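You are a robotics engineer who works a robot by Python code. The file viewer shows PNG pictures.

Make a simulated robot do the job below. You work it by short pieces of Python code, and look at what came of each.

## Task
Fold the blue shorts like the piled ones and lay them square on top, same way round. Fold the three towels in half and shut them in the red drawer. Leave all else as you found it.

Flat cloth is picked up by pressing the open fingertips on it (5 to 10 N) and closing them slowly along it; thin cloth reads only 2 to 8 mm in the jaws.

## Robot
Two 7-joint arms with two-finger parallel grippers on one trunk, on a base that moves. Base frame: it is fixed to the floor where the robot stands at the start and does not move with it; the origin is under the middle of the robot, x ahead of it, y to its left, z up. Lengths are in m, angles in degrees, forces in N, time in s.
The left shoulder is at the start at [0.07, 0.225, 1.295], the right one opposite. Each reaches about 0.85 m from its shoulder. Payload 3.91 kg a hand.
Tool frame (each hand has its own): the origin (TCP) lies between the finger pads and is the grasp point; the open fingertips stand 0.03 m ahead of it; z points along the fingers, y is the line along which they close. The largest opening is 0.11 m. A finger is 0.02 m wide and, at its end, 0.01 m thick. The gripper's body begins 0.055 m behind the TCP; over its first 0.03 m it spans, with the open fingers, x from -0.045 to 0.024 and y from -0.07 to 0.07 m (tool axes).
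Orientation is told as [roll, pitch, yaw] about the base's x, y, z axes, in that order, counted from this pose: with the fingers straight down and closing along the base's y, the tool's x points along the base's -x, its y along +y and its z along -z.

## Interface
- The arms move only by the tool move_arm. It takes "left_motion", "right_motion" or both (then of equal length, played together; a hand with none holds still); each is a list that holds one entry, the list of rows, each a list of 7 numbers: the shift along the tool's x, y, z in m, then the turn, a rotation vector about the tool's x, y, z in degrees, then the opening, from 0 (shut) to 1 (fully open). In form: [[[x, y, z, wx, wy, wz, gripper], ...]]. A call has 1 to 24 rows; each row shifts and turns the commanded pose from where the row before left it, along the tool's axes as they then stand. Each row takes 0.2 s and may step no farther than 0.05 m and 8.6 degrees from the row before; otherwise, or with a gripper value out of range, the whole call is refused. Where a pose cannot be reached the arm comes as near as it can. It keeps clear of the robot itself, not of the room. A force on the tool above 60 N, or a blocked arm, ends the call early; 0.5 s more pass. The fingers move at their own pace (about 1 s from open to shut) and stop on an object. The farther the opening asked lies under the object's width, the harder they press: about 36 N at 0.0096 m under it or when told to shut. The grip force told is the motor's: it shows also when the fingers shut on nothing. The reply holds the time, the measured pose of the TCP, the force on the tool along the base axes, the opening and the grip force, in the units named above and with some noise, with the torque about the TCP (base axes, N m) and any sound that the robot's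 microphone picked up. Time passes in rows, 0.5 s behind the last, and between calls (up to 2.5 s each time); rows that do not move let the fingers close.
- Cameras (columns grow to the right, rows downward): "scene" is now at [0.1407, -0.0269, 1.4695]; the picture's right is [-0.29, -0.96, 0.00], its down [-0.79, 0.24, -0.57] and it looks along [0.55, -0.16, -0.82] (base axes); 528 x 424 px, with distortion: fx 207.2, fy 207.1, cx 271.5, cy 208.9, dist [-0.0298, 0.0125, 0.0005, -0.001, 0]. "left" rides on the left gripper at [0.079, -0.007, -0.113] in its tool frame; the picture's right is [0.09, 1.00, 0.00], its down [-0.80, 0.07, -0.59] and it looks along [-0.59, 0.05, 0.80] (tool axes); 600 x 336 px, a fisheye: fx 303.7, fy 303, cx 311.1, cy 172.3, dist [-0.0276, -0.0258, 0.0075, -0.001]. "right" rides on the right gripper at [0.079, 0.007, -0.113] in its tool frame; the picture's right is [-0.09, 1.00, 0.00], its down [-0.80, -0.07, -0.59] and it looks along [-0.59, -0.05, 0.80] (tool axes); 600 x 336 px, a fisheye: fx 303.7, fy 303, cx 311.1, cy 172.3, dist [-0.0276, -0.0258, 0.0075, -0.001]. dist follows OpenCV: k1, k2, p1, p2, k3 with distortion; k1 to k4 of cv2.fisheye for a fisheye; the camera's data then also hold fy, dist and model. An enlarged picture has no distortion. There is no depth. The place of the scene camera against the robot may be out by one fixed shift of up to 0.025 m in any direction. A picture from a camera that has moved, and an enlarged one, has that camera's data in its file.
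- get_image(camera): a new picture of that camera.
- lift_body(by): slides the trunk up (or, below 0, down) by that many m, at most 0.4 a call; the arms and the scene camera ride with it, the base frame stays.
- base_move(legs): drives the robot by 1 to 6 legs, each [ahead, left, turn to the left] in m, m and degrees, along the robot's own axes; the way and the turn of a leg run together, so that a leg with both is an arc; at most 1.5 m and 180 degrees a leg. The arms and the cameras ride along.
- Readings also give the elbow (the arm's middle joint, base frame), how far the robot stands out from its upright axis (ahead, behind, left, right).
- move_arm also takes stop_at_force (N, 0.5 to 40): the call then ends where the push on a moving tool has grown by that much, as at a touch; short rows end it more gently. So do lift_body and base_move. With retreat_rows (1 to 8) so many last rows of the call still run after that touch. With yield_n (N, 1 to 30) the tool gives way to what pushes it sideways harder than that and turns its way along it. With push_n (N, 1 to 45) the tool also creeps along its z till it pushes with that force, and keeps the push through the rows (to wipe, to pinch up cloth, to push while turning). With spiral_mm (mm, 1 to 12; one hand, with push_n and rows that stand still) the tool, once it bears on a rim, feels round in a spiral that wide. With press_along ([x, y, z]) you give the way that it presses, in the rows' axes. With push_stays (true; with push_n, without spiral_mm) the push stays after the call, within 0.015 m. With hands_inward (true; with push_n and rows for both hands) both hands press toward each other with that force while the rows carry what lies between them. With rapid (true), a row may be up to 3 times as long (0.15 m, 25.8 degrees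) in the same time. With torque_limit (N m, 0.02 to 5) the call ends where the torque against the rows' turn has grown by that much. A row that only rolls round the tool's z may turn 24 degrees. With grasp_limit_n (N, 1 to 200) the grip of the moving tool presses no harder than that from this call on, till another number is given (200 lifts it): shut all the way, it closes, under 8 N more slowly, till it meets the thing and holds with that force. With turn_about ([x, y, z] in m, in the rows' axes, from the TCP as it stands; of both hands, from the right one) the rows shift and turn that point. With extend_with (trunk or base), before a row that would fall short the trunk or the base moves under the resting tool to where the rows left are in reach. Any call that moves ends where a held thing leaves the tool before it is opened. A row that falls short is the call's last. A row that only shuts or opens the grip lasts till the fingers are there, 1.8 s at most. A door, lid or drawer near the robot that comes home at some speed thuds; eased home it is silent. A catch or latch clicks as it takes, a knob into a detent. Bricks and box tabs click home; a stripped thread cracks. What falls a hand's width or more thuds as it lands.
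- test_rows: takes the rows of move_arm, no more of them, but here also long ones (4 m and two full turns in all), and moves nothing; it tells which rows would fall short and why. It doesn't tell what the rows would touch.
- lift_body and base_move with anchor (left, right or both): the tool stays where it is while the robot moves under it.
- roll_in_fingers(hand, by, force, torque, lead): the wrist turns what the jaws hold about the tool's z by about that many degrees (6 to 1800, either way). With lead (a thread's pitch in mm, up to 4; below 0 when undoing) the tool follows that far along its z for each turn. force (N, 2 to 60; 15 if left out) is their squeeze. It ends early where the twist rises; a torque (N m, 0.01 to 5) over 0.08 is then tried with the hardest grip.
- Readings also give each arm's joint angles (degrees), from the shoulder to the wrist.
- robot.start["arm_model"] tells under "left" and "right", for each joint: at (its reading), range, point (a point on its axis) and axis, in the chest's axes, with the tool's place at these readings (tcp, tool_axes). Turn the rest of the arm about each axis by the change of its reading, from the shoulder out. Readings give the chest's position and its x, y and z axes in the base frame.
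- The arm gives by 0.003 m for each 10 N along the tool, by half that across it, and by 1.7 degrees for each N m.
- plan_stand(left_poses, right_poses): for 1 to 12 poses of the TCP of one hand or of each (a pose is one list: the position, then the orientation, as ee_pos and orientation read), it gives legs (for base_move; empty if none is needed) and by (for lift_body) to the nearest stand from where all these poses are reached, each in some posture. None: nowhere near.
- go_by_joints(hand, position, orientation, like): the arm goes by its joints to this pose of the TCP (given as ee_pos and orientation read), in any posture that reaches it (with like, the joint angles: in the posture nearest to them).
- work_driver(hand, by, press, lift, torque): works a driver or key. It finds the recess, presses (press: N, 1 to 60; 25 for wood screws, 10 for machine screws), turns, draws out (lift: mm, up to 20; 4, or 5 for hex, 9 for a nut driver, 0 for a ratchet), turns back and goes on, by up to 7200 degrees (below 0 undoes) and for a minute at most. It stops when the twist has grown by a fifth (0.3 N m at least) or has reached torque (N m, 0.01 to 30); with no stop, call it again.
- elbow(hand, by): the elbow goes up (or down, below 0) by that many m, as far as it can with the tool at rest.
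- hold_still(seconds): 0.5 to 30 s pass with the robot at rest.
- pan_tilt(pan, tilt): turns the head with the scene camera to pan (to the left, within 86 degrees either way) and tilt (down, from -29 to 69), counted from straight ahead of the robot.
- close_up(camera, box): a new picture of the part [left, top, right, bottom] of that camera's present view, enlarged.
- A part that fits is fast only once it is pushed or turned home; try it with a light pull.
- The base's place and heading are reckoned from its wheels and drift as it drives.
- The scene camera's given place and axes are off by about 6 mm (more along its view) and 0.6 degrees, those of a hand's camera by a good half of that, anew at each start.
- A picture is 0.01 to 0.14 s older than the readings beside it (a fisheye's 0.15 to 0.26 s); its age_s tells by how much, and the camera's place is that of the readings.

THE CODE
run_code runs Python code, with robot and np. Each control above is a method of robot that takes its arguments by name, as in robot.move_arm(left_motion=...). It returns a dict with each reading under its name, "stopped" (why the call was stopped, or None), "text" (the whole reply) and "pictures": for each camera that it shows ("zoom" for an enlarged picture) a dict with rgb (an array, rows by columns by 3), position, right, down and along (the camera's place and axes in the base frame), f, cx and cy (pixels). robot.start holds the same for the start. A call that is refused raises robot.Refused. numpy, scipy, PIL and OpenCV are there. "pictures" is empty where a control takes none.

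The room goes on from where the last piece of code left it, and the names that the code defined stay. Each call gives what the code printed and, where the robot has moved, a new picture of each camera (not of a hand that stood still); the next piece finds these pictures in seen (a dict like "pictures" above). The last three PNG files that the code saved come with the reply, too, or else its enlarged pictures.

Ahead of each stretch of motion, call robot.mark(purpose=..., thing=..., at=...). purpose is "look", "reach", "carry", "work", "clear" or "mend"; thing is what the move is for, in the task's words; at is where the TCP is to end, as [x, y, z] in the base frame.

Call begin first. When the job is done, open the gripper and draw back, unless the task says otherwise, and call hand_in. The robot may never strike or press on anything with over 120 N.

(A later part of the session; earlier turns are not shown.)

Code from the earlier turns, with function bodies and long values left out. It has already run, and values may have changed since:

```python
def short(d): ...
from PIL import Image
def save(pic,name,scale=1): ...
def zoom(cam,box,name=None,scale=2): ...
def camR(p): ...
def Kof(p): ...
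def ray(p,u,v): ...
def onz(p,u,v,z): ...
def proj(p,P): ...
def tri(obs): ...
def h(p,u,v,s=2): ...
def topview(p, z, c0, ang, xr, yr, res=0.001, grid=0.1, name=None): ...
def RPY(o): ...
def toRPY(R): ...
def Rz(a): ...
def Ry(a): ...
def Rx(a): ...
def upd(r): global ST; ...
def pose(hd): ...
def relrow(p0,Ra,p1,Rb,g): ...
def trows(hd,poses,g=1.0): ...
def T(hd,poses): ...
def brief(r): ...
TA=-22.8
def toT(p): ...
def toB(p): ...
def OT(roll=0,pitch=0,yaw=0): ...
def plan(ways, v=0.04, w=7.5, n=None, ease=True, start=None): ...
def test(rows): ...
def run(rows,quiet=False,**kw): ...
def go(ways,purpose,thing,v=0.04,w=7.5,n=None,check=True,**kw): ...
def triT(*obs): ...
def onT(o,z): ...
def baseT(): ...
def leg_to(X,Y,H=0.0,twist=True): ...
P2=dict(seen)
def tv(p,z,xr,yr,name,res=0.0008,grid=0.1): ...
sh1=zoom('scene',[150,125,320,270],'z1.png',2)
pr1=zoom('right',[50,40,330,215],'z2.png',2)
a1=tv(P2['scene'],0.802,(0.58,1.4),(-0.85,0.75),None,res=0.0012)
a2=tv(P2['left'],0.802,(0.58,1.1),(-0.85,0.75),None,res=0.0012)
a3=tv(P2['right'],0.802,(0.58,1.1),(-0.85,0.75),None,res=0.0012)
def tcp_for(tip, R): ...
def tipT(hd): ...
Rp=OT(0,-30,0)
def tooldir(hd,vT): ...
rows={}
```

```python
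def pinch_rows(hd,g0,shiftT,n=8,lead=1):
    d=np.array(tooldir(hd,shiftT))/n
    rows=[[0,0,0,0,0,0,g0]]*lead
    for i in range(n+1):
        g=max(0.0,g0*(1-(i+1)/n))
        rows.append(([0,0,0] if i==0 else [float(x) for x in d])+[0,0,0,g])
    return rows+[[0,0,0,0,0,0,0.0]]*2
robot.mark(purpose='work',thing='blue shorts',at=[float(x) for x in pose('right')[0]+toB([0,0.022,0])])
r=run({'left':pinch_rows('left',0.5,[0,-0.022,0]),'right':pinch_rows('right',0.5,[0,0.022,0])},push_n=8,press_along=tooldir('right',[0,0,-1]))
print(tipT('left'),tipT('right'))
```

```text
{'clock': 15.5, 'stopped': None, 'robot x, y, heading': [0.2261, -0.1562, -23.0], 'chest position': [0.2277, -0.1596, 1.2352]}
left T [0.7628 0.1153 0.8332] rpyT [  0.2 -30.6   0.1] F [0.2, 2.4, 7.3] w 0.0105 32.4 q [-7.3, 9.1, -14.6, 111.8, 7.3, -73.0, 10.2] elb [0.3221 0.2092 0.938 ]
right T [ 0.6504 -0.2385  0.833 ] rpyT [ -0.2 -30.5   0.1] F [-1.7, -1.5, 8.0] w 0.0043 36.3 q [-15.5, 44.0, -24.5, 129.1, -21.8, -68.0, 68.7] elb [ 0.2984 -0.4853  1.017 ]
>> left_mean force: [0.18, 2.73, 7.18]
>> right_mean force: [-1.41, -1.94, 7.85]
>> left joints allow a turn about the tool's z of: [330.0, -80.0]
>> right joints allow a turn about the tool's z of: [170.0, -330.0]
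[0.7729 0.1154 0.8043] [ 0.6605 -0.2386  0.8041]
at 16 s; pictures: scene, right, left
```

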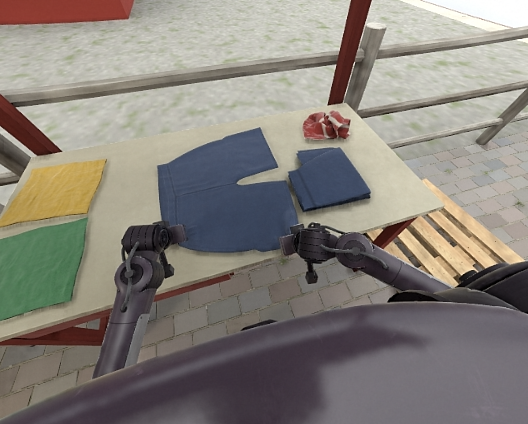

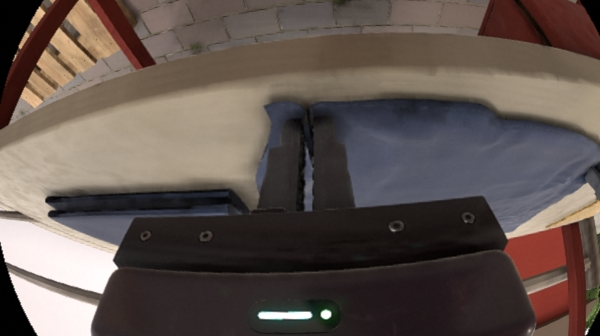

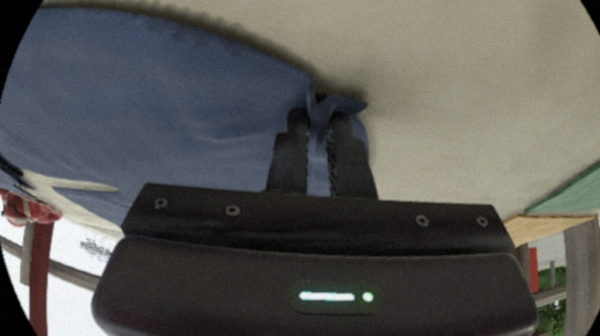

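```python
def W(tip,pitch=0,g=0.0,roll=0,yaw=0):
    R=OT(roll,pitch,yaw); return (tcp_for(tip,R),R,g)
r=go({'left':[W([0.778,0.115,0.835],-27),W([0.795,0.115,0.868],-20),W([0.812,0.115,0.887],-12)],
      'right':[W([0.675,-0.238,0.86],-27),W([0.725,-0.238,0.94],-20),W([0.80,-0.237,0.997],-12)]},'work','blue shorts',v=0.028)
print(tipT('left'),tipT('right'))
```

```text
{'clock': 22.4, 'stopped': None, 'robot x, y, heading': [0.2261, -0.1562, -23.0], 'chest position': [0.2323, -0.1611, 1.2346]}
left T [0.8128 0.1143 0.9141] rpyT [  0.  -11.5  -0.5] F [-1.1, 0.3, 0.0] w 0.0103 32.4 q [74.4, 39.0, -78.8, 90.8, -83.3, -20.9, 138.0] elb [0.5786 0.3397 1.173 ]
right T [ 0.8013 -0.237   1.023 ] rpyT [  0.2 -11.5  -0.2] F [-0.6, -0.2, -0.5] w 0.0043 36.0 q [113.8, 39.4, -112.3, 101.6, -73.7, 6.3, 151.3] elb [ 0.5663 -0.4595  1.326 ]
>> left joints allow a turn about the tool's z of: [330.0, -30.0]
>> right joints allow a turn about the tool's z of: [20.0, -330.0]
[0.8129 0.1143 0.8835] [ 0.8015 -0.2369  0.9924]
at 23 s; pictures: scene, right, left
```

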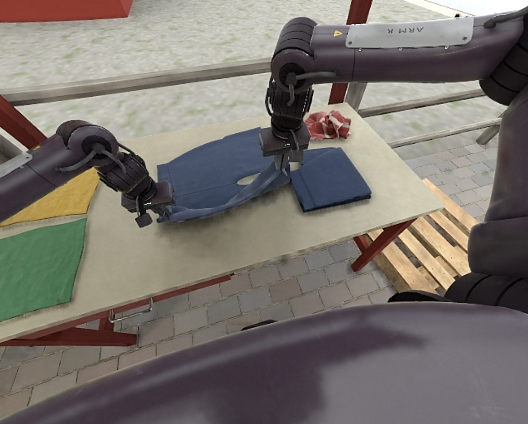

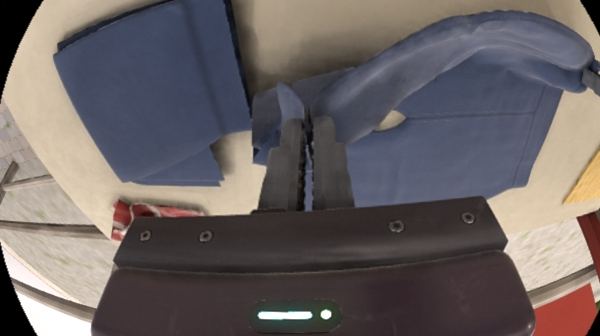

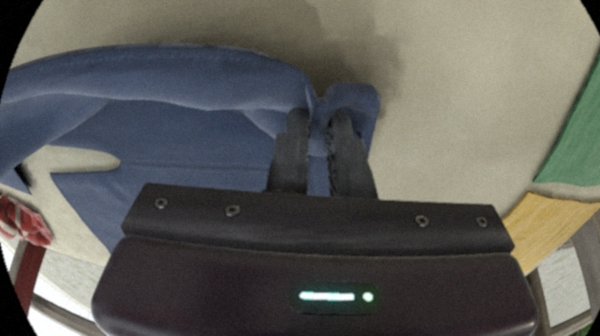

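```python
zoom('scene',[135,115,325,250],'z1.png',2);save(seen['left'],'l.png',2);save(seen['right'],'r.png',2)
```

```text
at 23 s; pictures: z1.png, l.png, r.png
```

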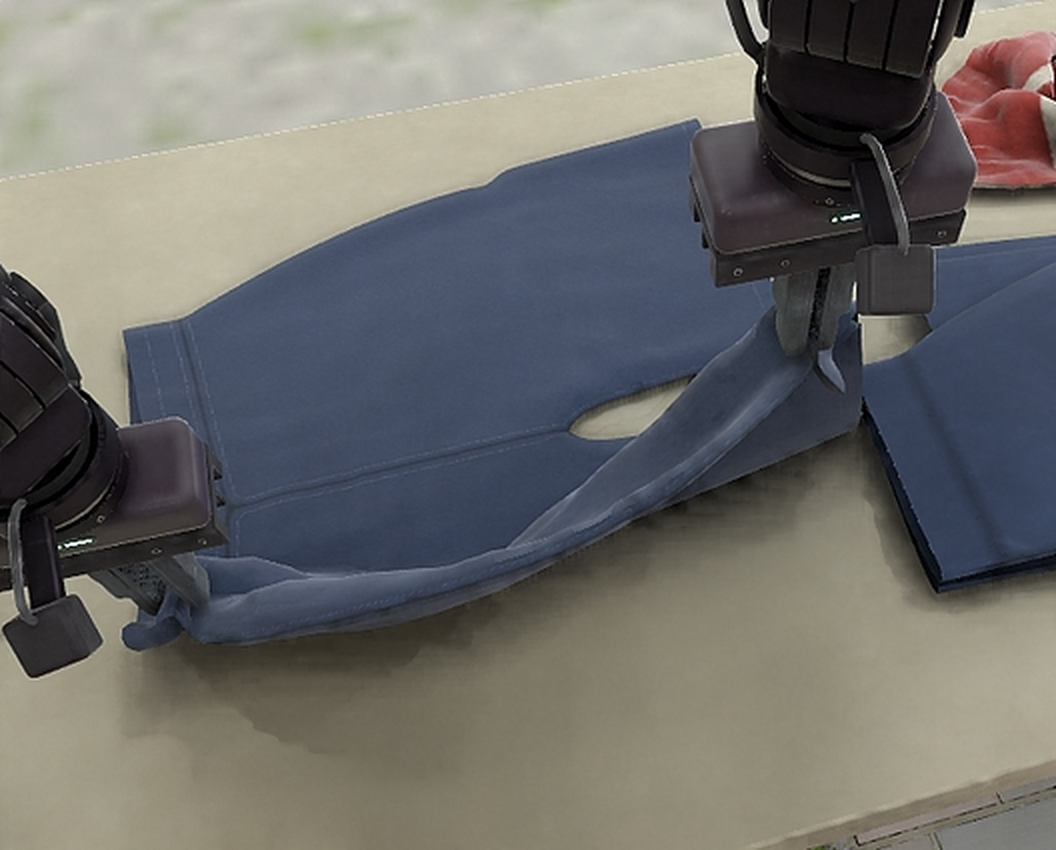

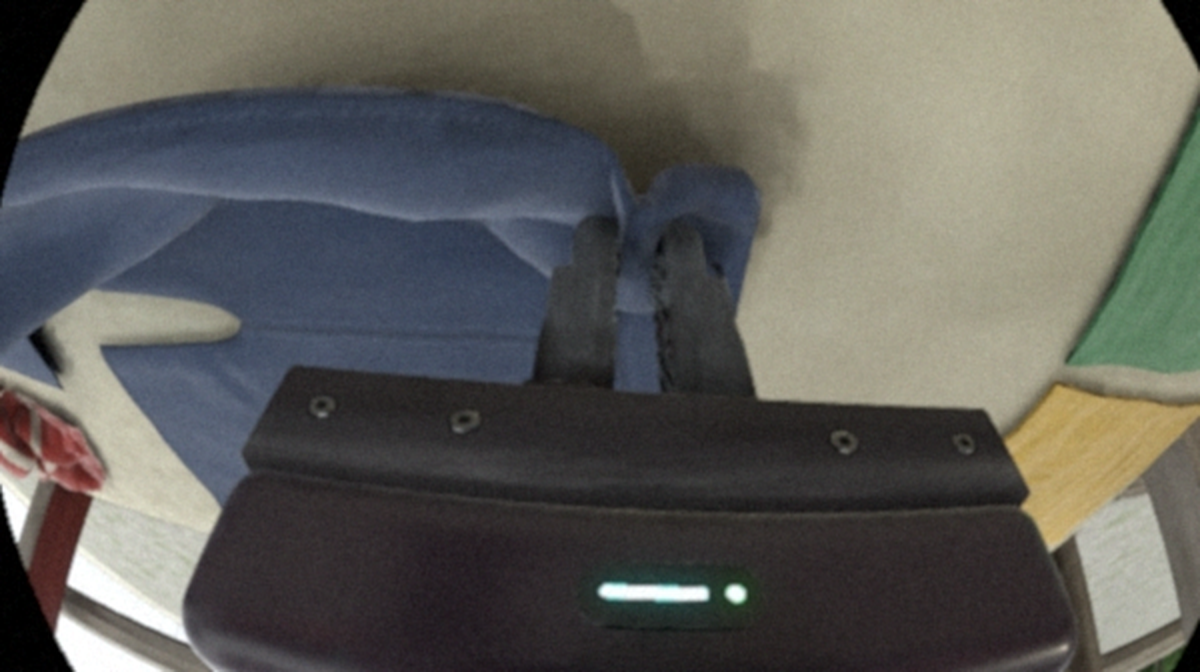

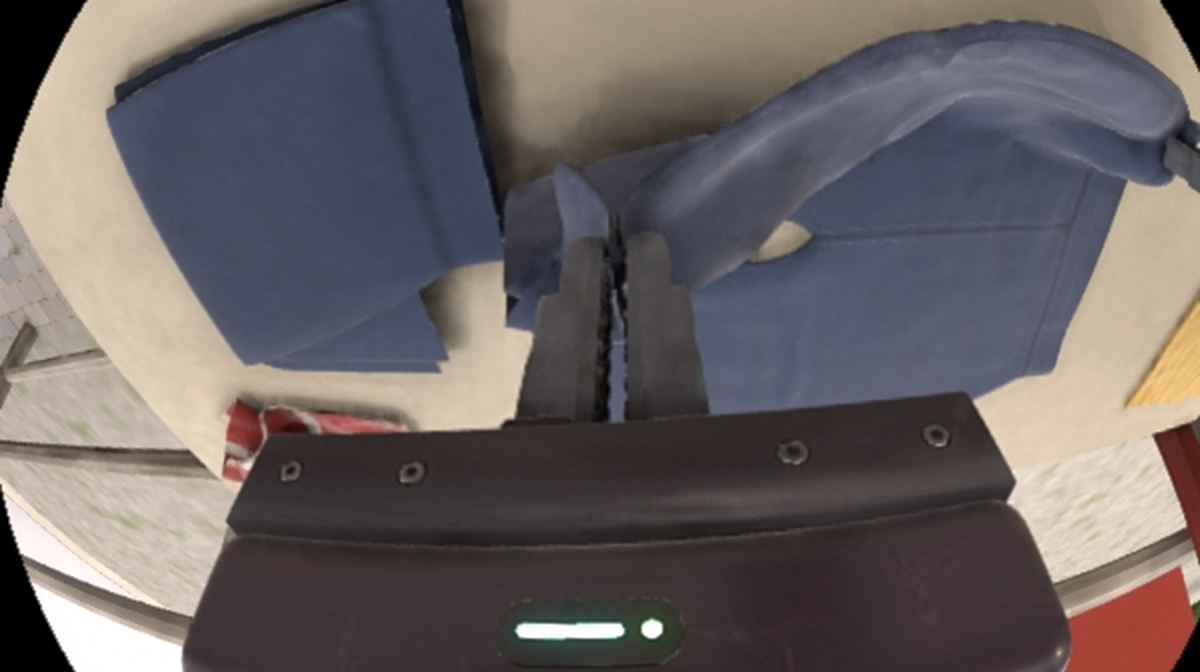

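```python
robot.mark(purpose='work',thing='blue shorts',at=[float(x) for x in pose('right')[0]+toB([0.305,0,0])])
r=upd(robot.base_move(legs=[[0.305,0,0]]));brief(r);print(baseT(),tipT('left'),tipT('right'))
```

```text
{'clock': 25.2, 'stopped': None, 'robot x, y, heading': [0.5107, -0.2769, -22.5], 'chest position': [0.52, -0.2817, 1.2346]}
left T [1.1224 0.1158 0.9134] rpyT [ -0.1 -11.5  -0.3] F [-0.4, 1.3, 0.7] w 0.0103 32.7 q [74.4, 39.2, -78.7, 91.2, -83.5, -21.0, 138.2] elb [0.8857 0.3419 1.173 ]
right T [ 1.1122 -0.2352  1.0226] rpyT [  0.2 -11.5   0. ] F [0.8, 0.2, 0.8] w 0.0043 36.8 q [113.9, 39.5, -112.2, 101.9, -73.8, 6.2, 151.5] elb [ 0.8755 -0.4596  1.326 ]
(array([ 0.5781, -0.0574]), 0.3000000000000007) [1.1225 0.1158 0.8828] [ 1.1123 -0.2351  0.992 ]
at 25 s; pictures: scene, right, left
```

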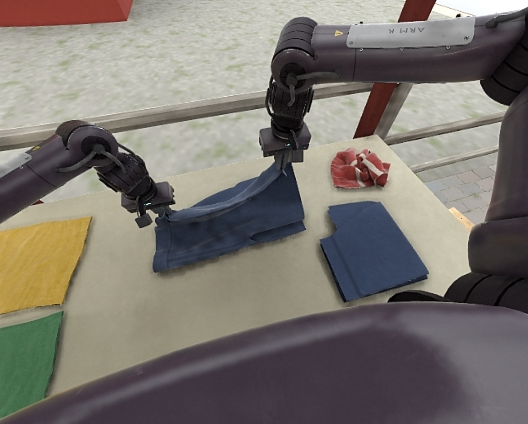

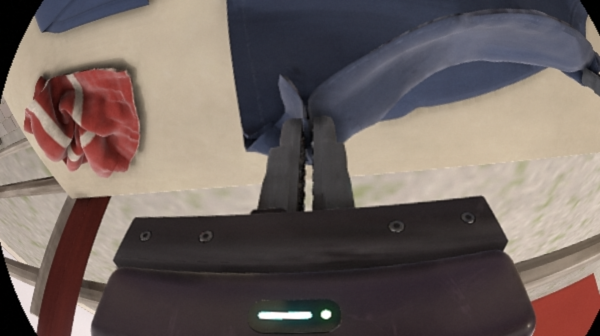

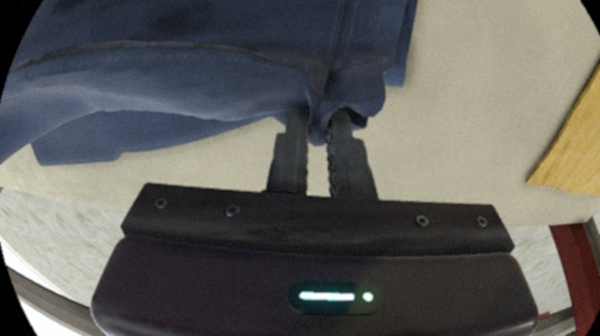

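```python
P3=dict(seen)
s3=zoom('scene',[135,150,325,290],'z1.png',2)
pile1=zoom('scene',[305,185,445,310],'z2.png',2)
a1=tv(P3['scene'],0.804,(0.72,1.4),(-0.8,0.5),None,res=0.001)
a2=tv(P3['left'],0.804,(1.0,1.4),(-0.8,0.5),None,res=0.001)
a3=tv(P3['right'],0.804,(0.98,1.4),(-0.8,0.5),None,res=0.001)
Image.fromarray(np.vstack([a1,a2,a3])).save('top.png')
```

```text
at 26 s; pictures: z1.png, z2.png, top.png
```

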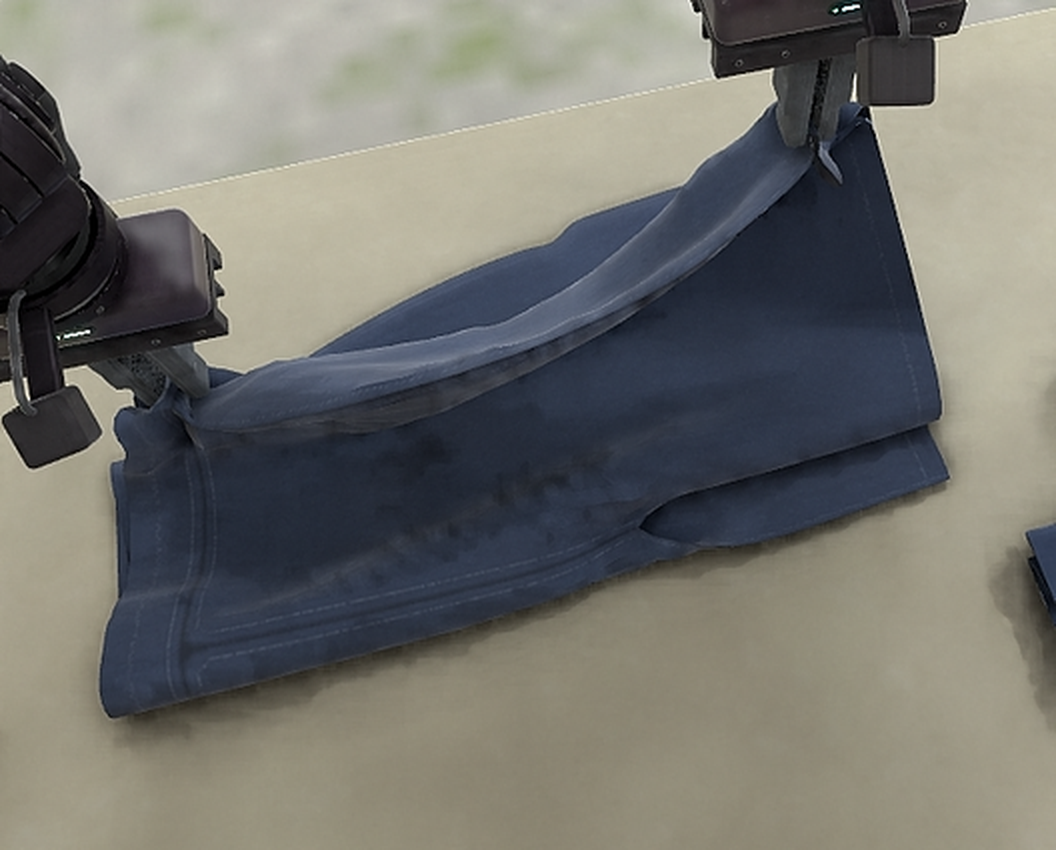

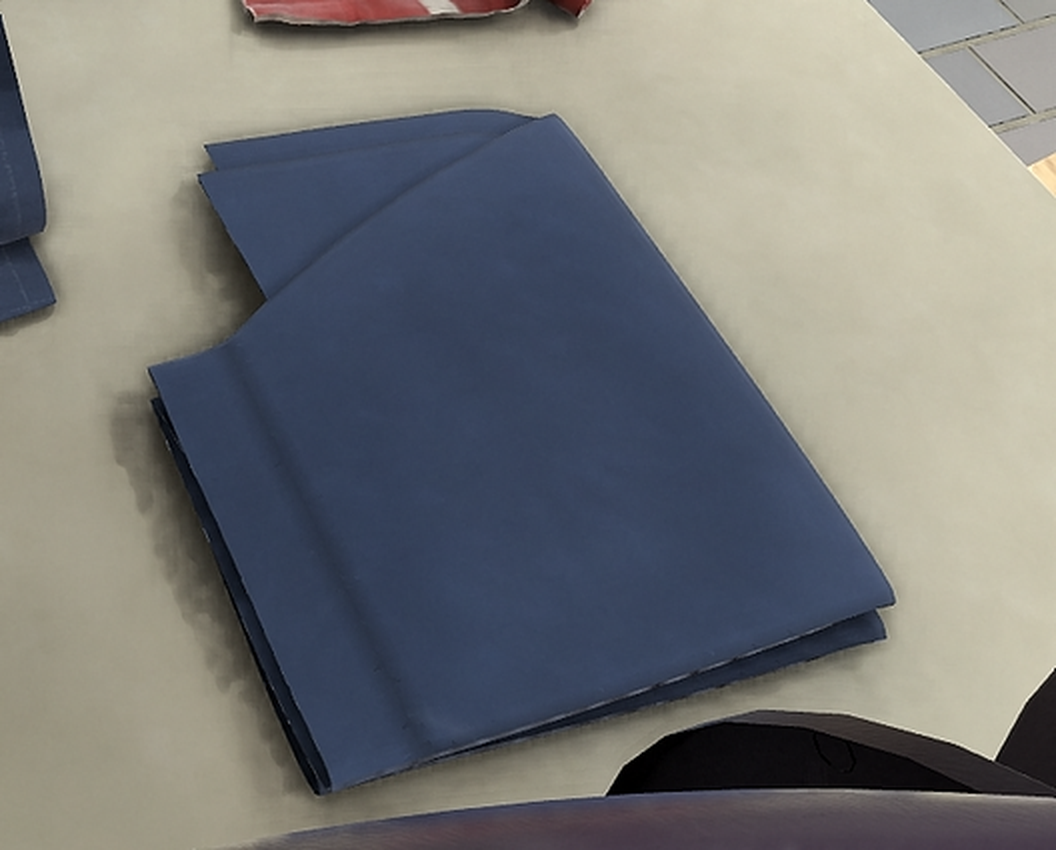

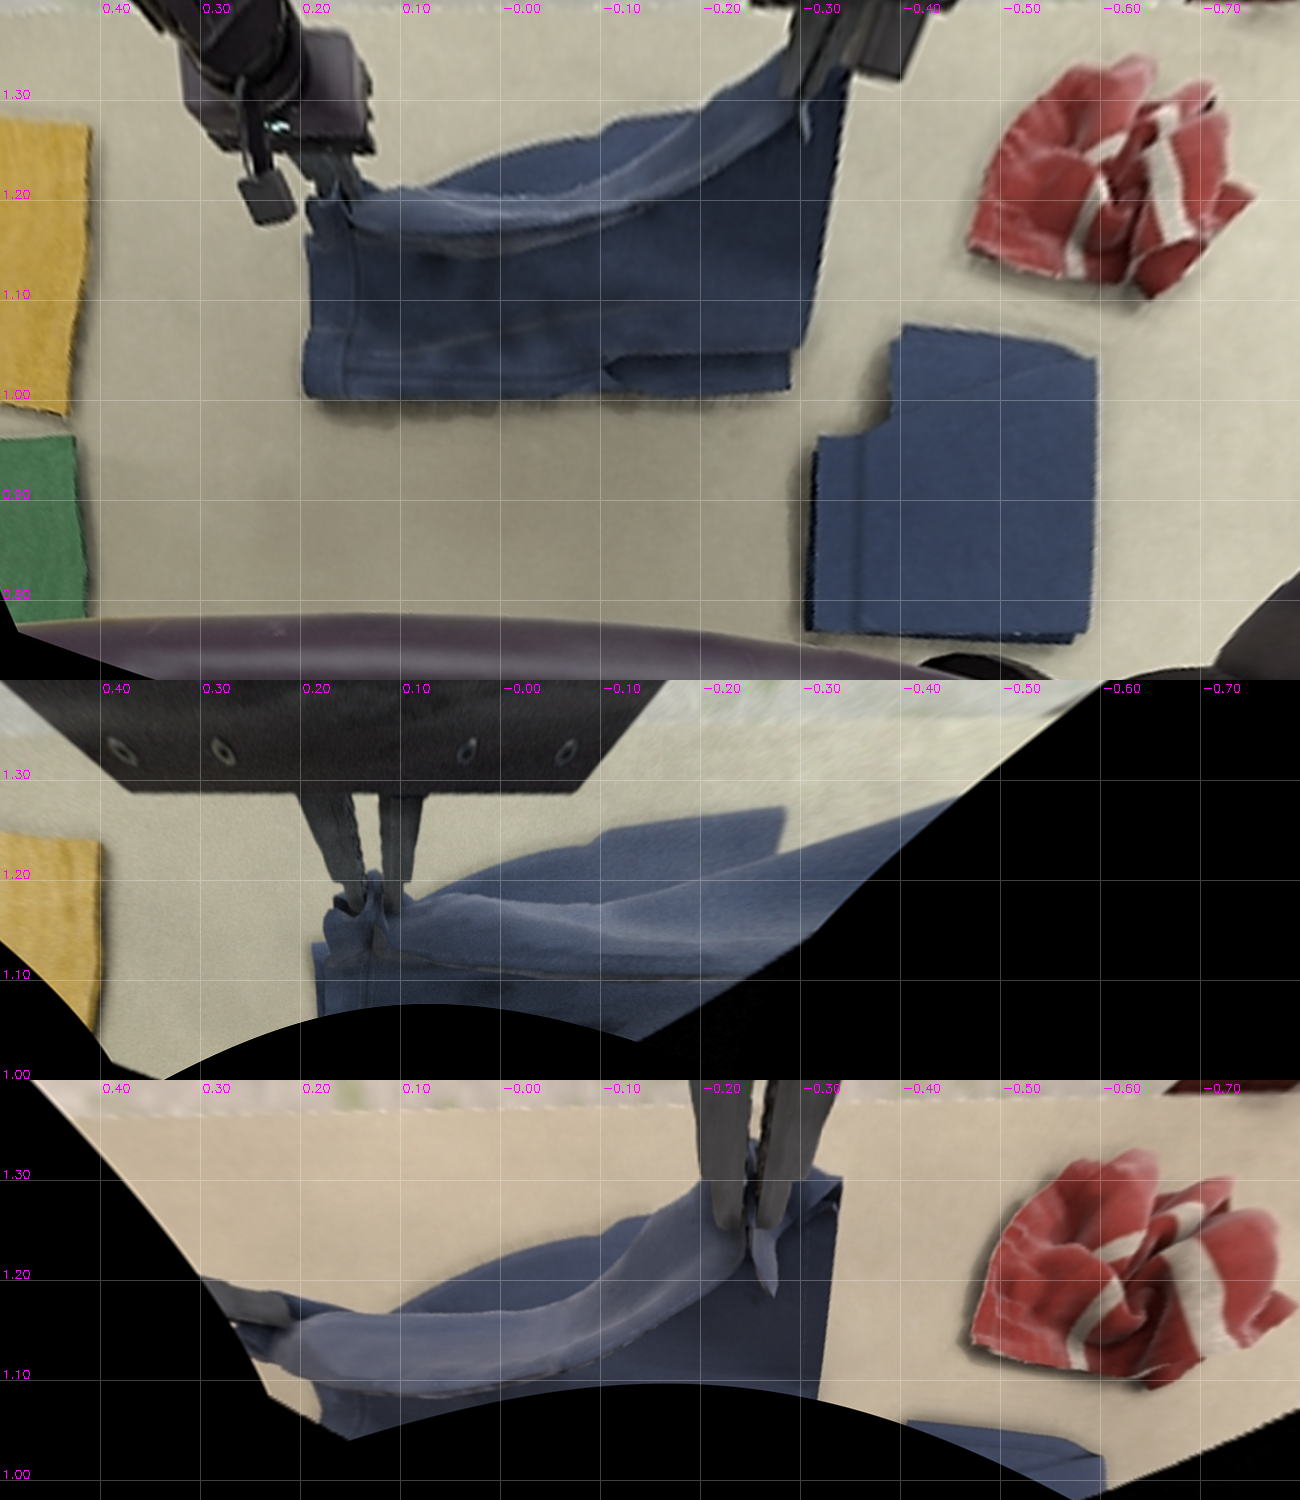

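```python
for pl,pr in((35,15),(35,10),(30,5),(25,0)):
    ways={'left':[W([1.116,0.115,0.865],pl*0.4),W([1.112,0.115,0.845],pl)],'right':[W([1.185,-0.237,0.925],pr*0.4),W([1.228,-0.238,0.86],pr)]}
    print(pl,pr,test(plan(ways,v=0.025,w=6)))
```

```text
35 15 left hand would fall short: row 8, 9 (row 8: joint 3, 5 at its end (1 is at the shoulder); short by 0.004 m and 3.0 degrees; the last pose is in reach with the trunk moved by 0.05 m; with extend_with the robot looks for a place from which the rows are in reach)
right hand would fall short: row 8, 9, 10 (row 8: joint 3 at its end (1 is at the shoulder); short by 0.018 m and 2.0 degrees; another posture of the arm reaches the last pose; with extend_with the robot looks for a place from which the rows are in reach)
35 10 left hand would fall short: row 8, 9 (row 8: joint 3, 5 at its end (1 is at the shoulder); short by 0.004 m and 3.0 degrees; the last pose is in reach with the trunk moved by 0.05 m; with extend_with the robot looks for a place from which the rows are in reach)
right hand would fall short: row 9, 10 (row 9: joint 3 at its end (1 is at the shoulder); short by 0.015 m and 1.0 degrees; another posture of the arm reaches the last pose; with extend_with the robot looks for a place from which the rows are in reach)
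30 5 left hand would fall short: row 9 (row 9: joint 3, 5 at its end (1 is at the shoulder); short by 0.003 m and 2.0 degrees; the last pose is in reach with the trunk moved by 0.05 m; with extend_with the robot looks for a place from which the rows are in reach)
25 0 every row is in reach
at 26 s; pictures: scene
```

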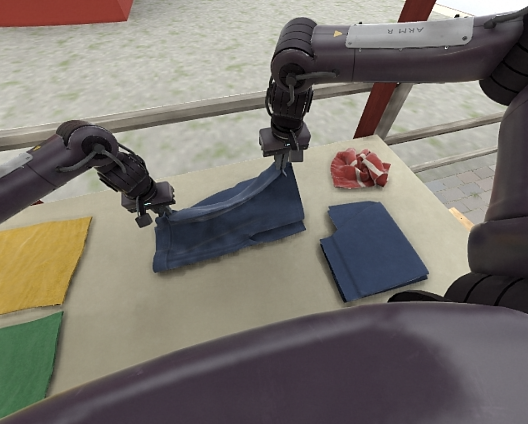

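```python
r=go({'left':[W([1.117,0.115,0.865],5),W([1.112,0.115,0.845],26)],'right':[W([1.185,-0.237,0.925],-6),W([1.228,-0.238,0.86],1)]},'work','blue shorts',v=0.025,w=6)
print(tipT('left'),tipT('right'))
zoom('scene',[135,150,325,290],'z1.png',2);save(robot.get_image(camera='left')['pictures']['left'],'l.png',2);save(robot.get_image(camera='right')['pictures']['right'],'r.png',2)
```

```text
{'clock': 29.2, 'stopped': None, 'robot x, y, heading': [0.5107, -0.2769, -22.5], 'chest position': [0.5186, -0.2814, 1.2342]}
left T [1.1225 0.1143 0.8747] rpyT [ 0.3 26.   0.2] F [-0.9, 0.9, 2.5] w 0.01 31.6 q [88.8, -1.4, -142.2, 33.0, -85.3, 56.3, 114.9] elb [0.9491 0.1473 1.212 ]
right T [ 1.2281 -0.2391  0.8903] rpyT [0.1 0.7 0.3] F [1.8, 0.8, 0.6] w 0.0043 35.4 q [92.4, 8.2, -125.7, 39.2, -68.1, 28.6, 125.6] elb [ 0.95  -0.309  1.236]
>> left joints allow a turn about the tool's z of: [290.0, -50.0]
>> right joints allow a turn about the tool's z of: [80.0, -310.0]
[1.1147 0.1145 0.8451] [ 1.2277 -0.239   0.8603]
at 29 s; pictures: scene, right, left, z1.png, l.png, r.png
```

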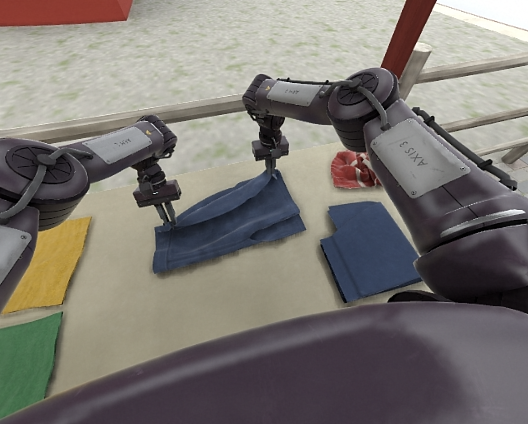

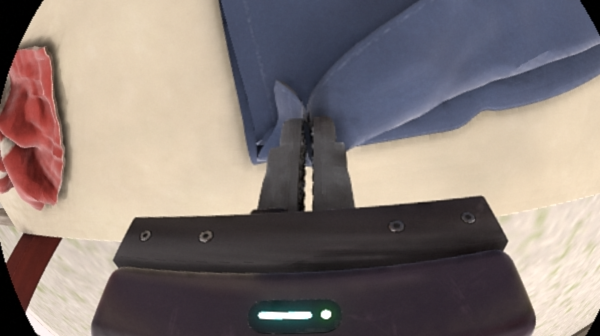

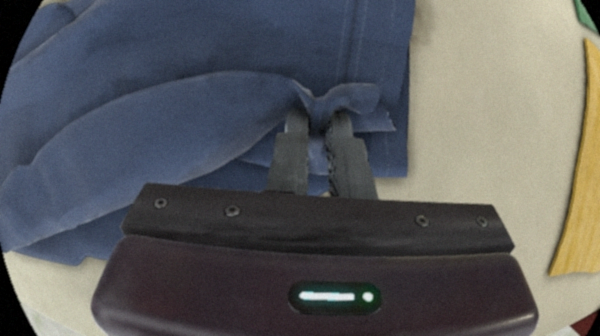

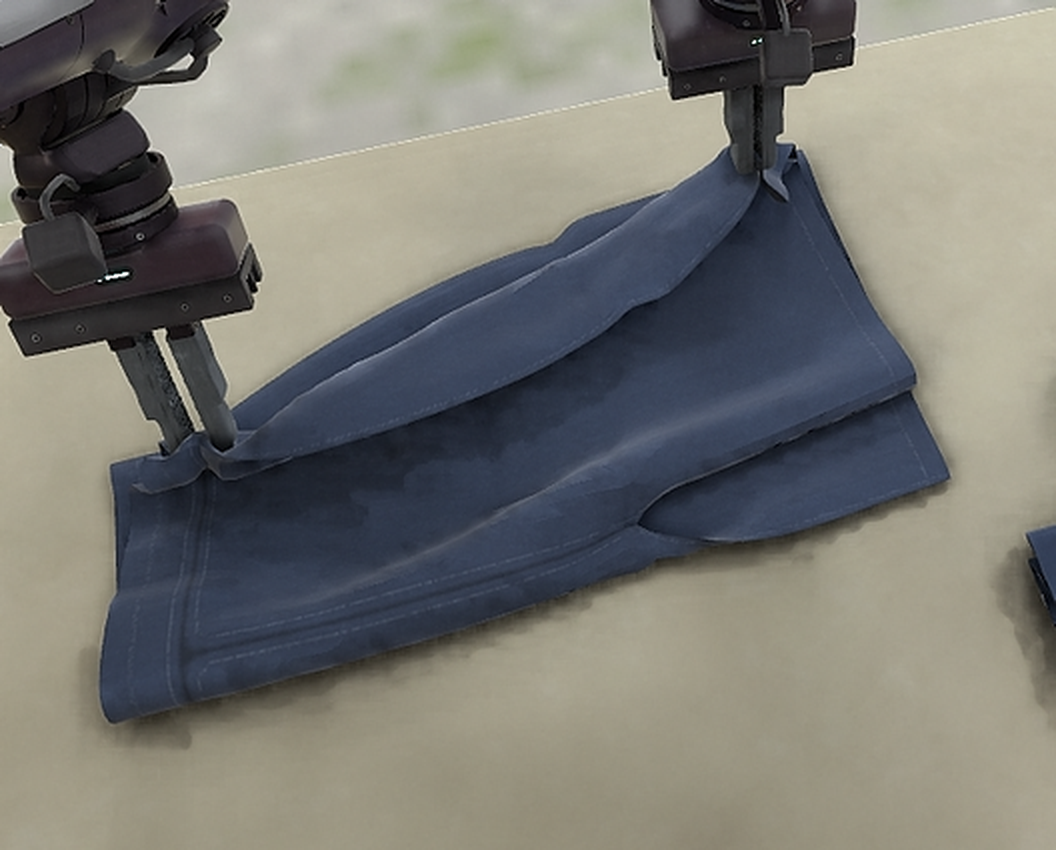

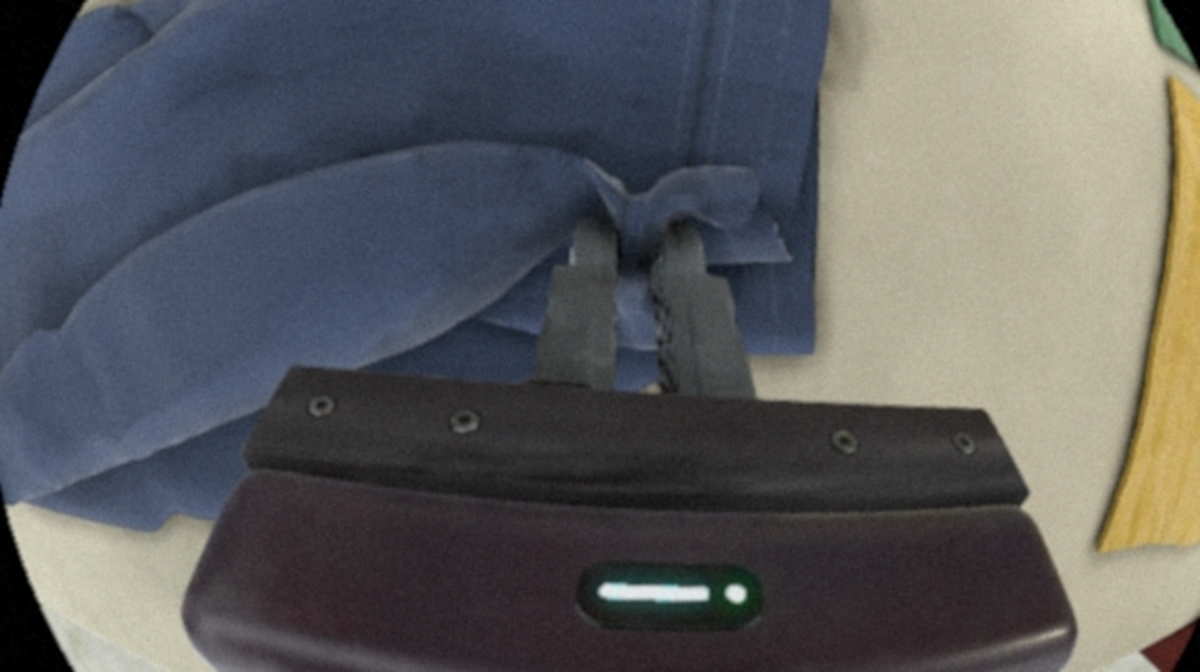

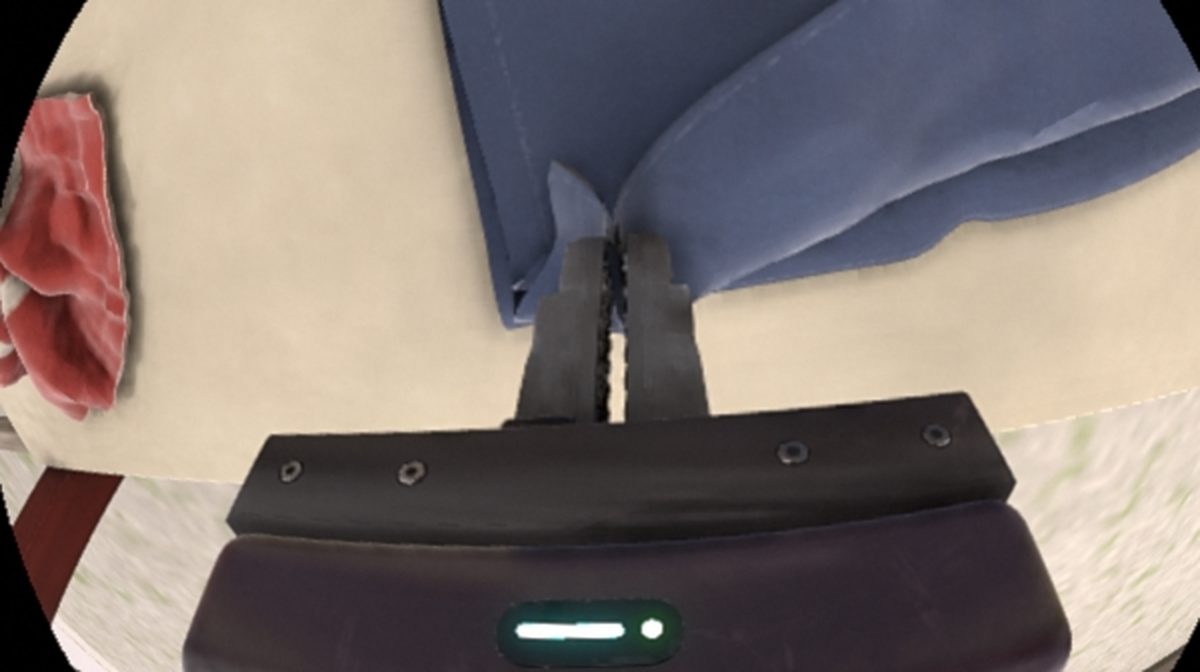

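```python
zoom('scene',[240,195,315,255],'z1.png',2);zoom('left',[0,0,160,120],'z2.png',1.5)
tv(robot.get_image(camera='scene')['pictures']['scene'],0.808,(0.9,1.4),(-0.45,0.3),'top.png',res=0.0007,grid=0.05);
```

```text
at 29 s; pictures: z1.png, z2.png, top.png
```

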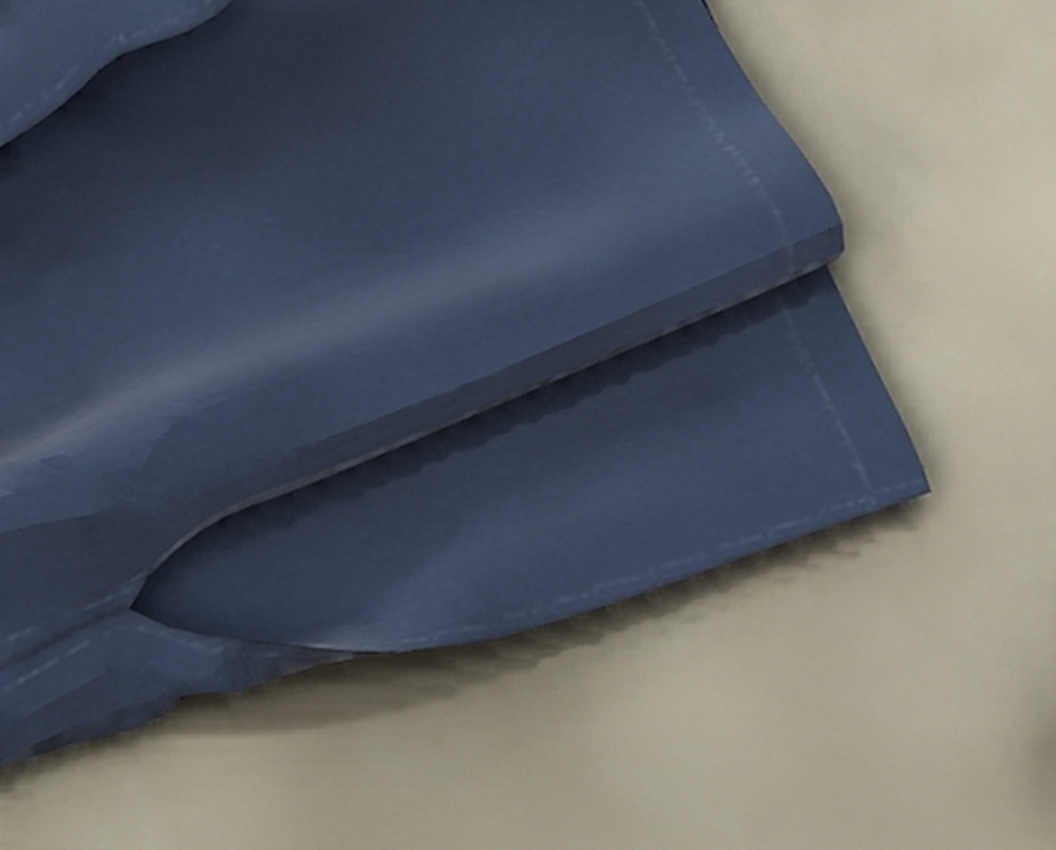

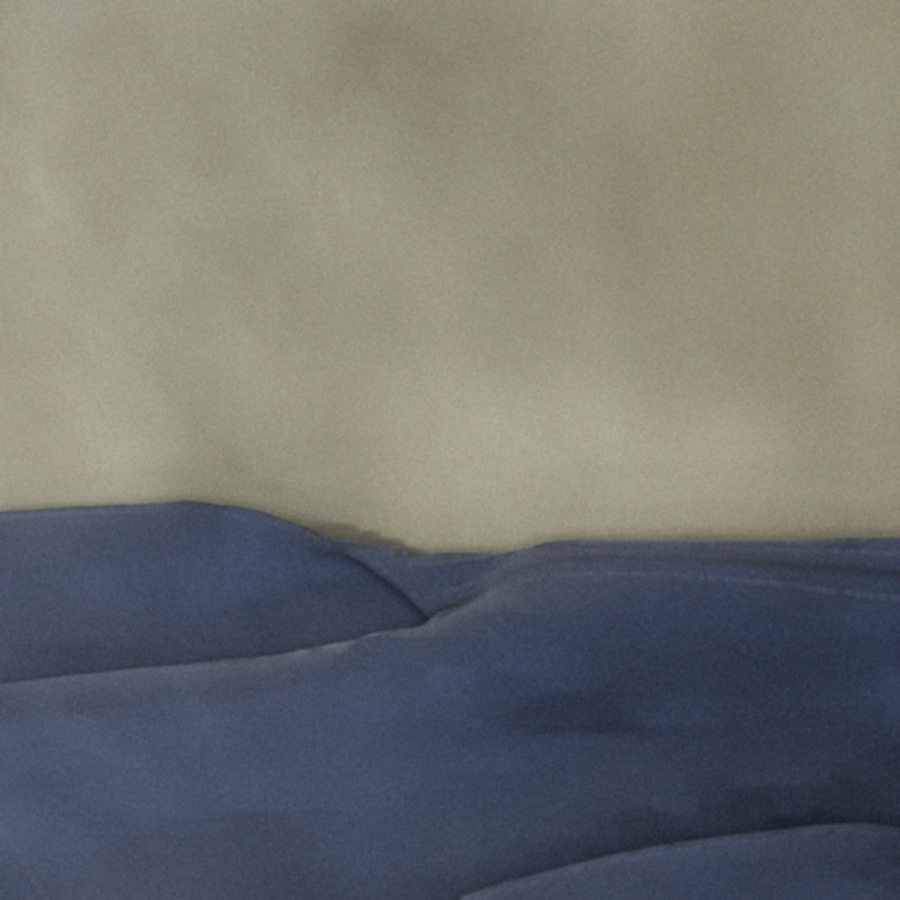

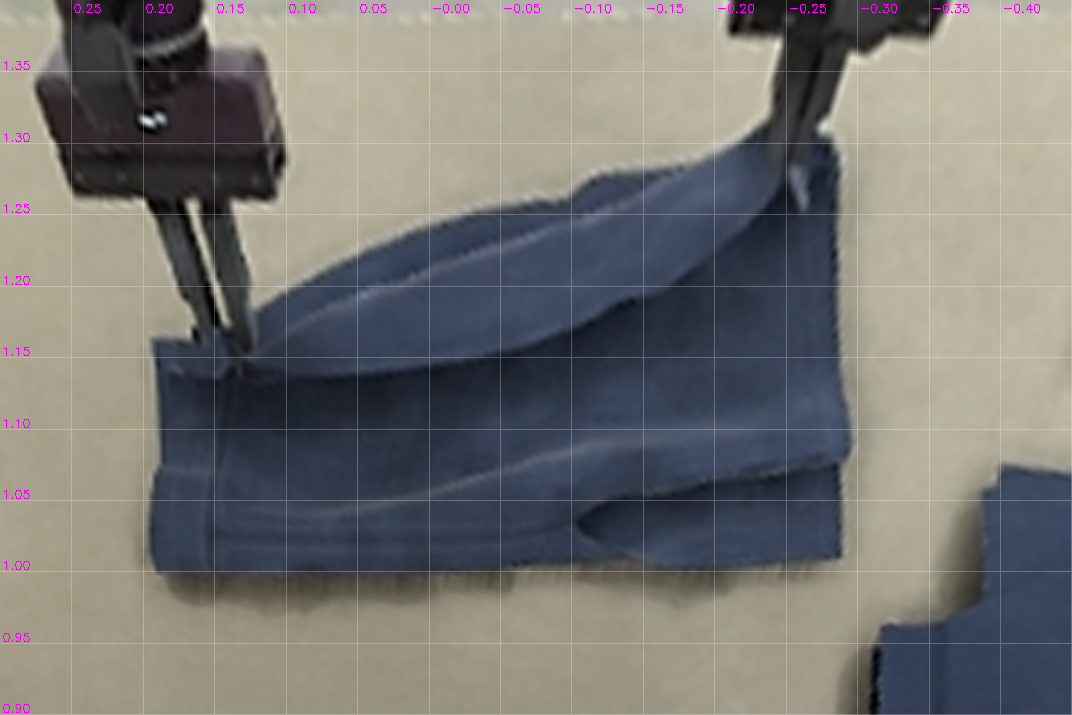

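```python
def arc(c,r,a,y,z0=0.81): return [c+r*np.cos(np.radians(a)),y,z0+r*np.sin(np.radians(a))]
c0=0.963
ways={'left':[W(arc(c0,0.15,a,0.115),p) for a,p in((40,20),(65,12),(85,5))],
      'right':[W(arc(c0,0.272,a,-0.238),p) for a,p in((38,0),(63,0),(83,0))]}
print(test(plan(ways,v=0.035,w=6)))
r=go(ways,'mend','blue shorts',v=0.035,w=6)
print(tipT('left'),tipT('right'))
zoom('scene',[135,120,325,290],'z1.png',2)
```

```text
every row is in reach
{'clock': 32.9, 'stopped': None, 'robot x, y, heading': [0.5107, -0.2769, -22.5], 'chest position': [0.5167, -0.2801, 1.2352]}
left T [0.9752 0.1171 0.9896] rpyT [-0.2  5.1  0. ] F [-0.6, -0.1, 0.6] w 0.01 32.0 q [118.6, 43.1, -119.9, 120.0, -72.8, 17.8, 163.2] elb [0.8568 0.3591 1.337 ]
right T [ 0.9969 -0.2359  1.1114] rpyT [-0.   0.3 -0.3] F [0.1, 0.5, -0.3] w 0.0043 36.5 q [139.7, 41.0, -121.6, 118.0, -76.6, 33.4, 161.0] elb [ 0.8123 -0.4667  1.41  ]
>> left joints allow a turn about the tool's z of: [340.0, -10.0]
>> right joints allow a turn about the tool's z of: [10.0, -340.0]
[0.9726 0.117  0.9597] [ 0.9968 -0.2359  1.0814]
at 33 s; pictures: scene, right, left, z1.png
```

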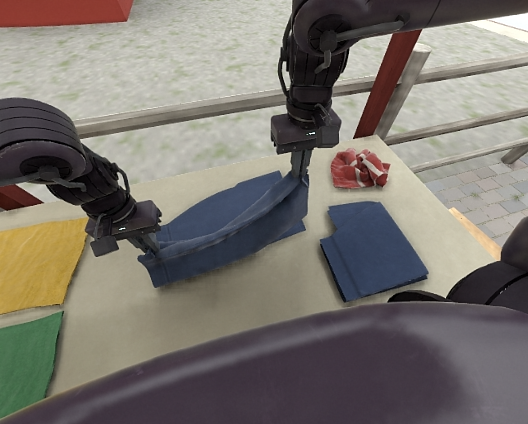

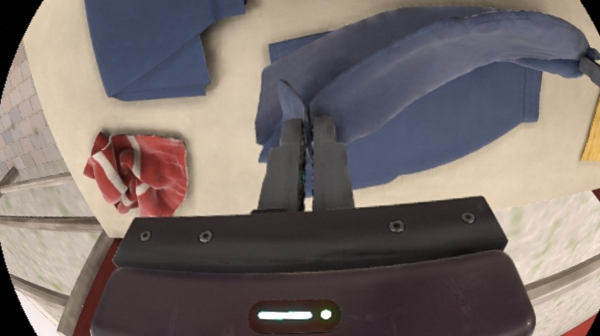

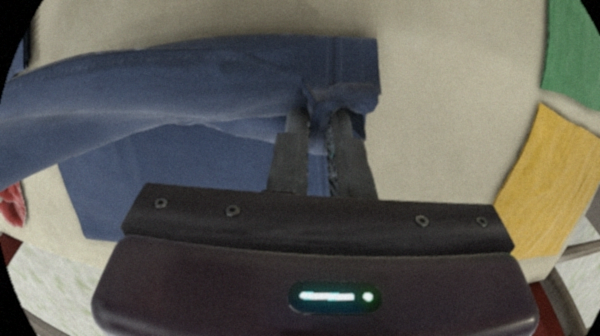

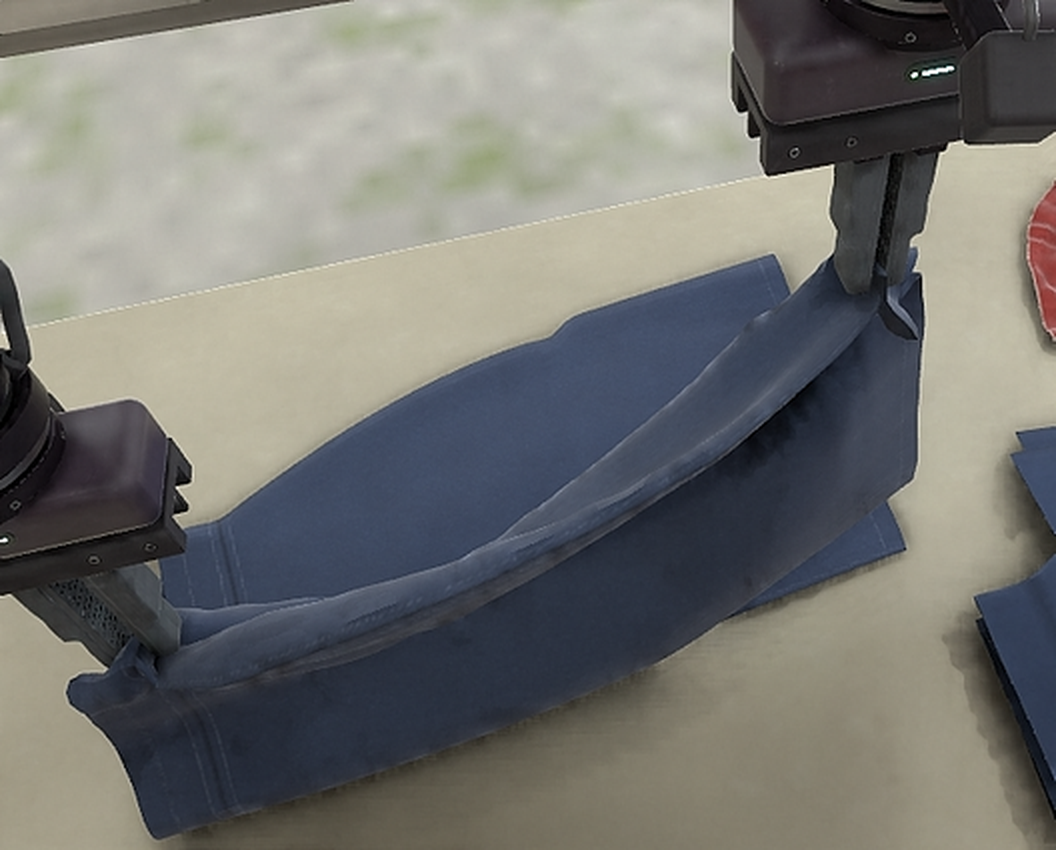

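```python
za=zoom('scene',[255,170,325,255],'z1.png',2);zb=zoom('right',[230,0,400,150],'z2.png',1.6);zc=zoom('left',[0,20,200,200],'z3.png',1.6)
```

```text
at 34 s; pictures: z1.png, z2.png, z3.png
```

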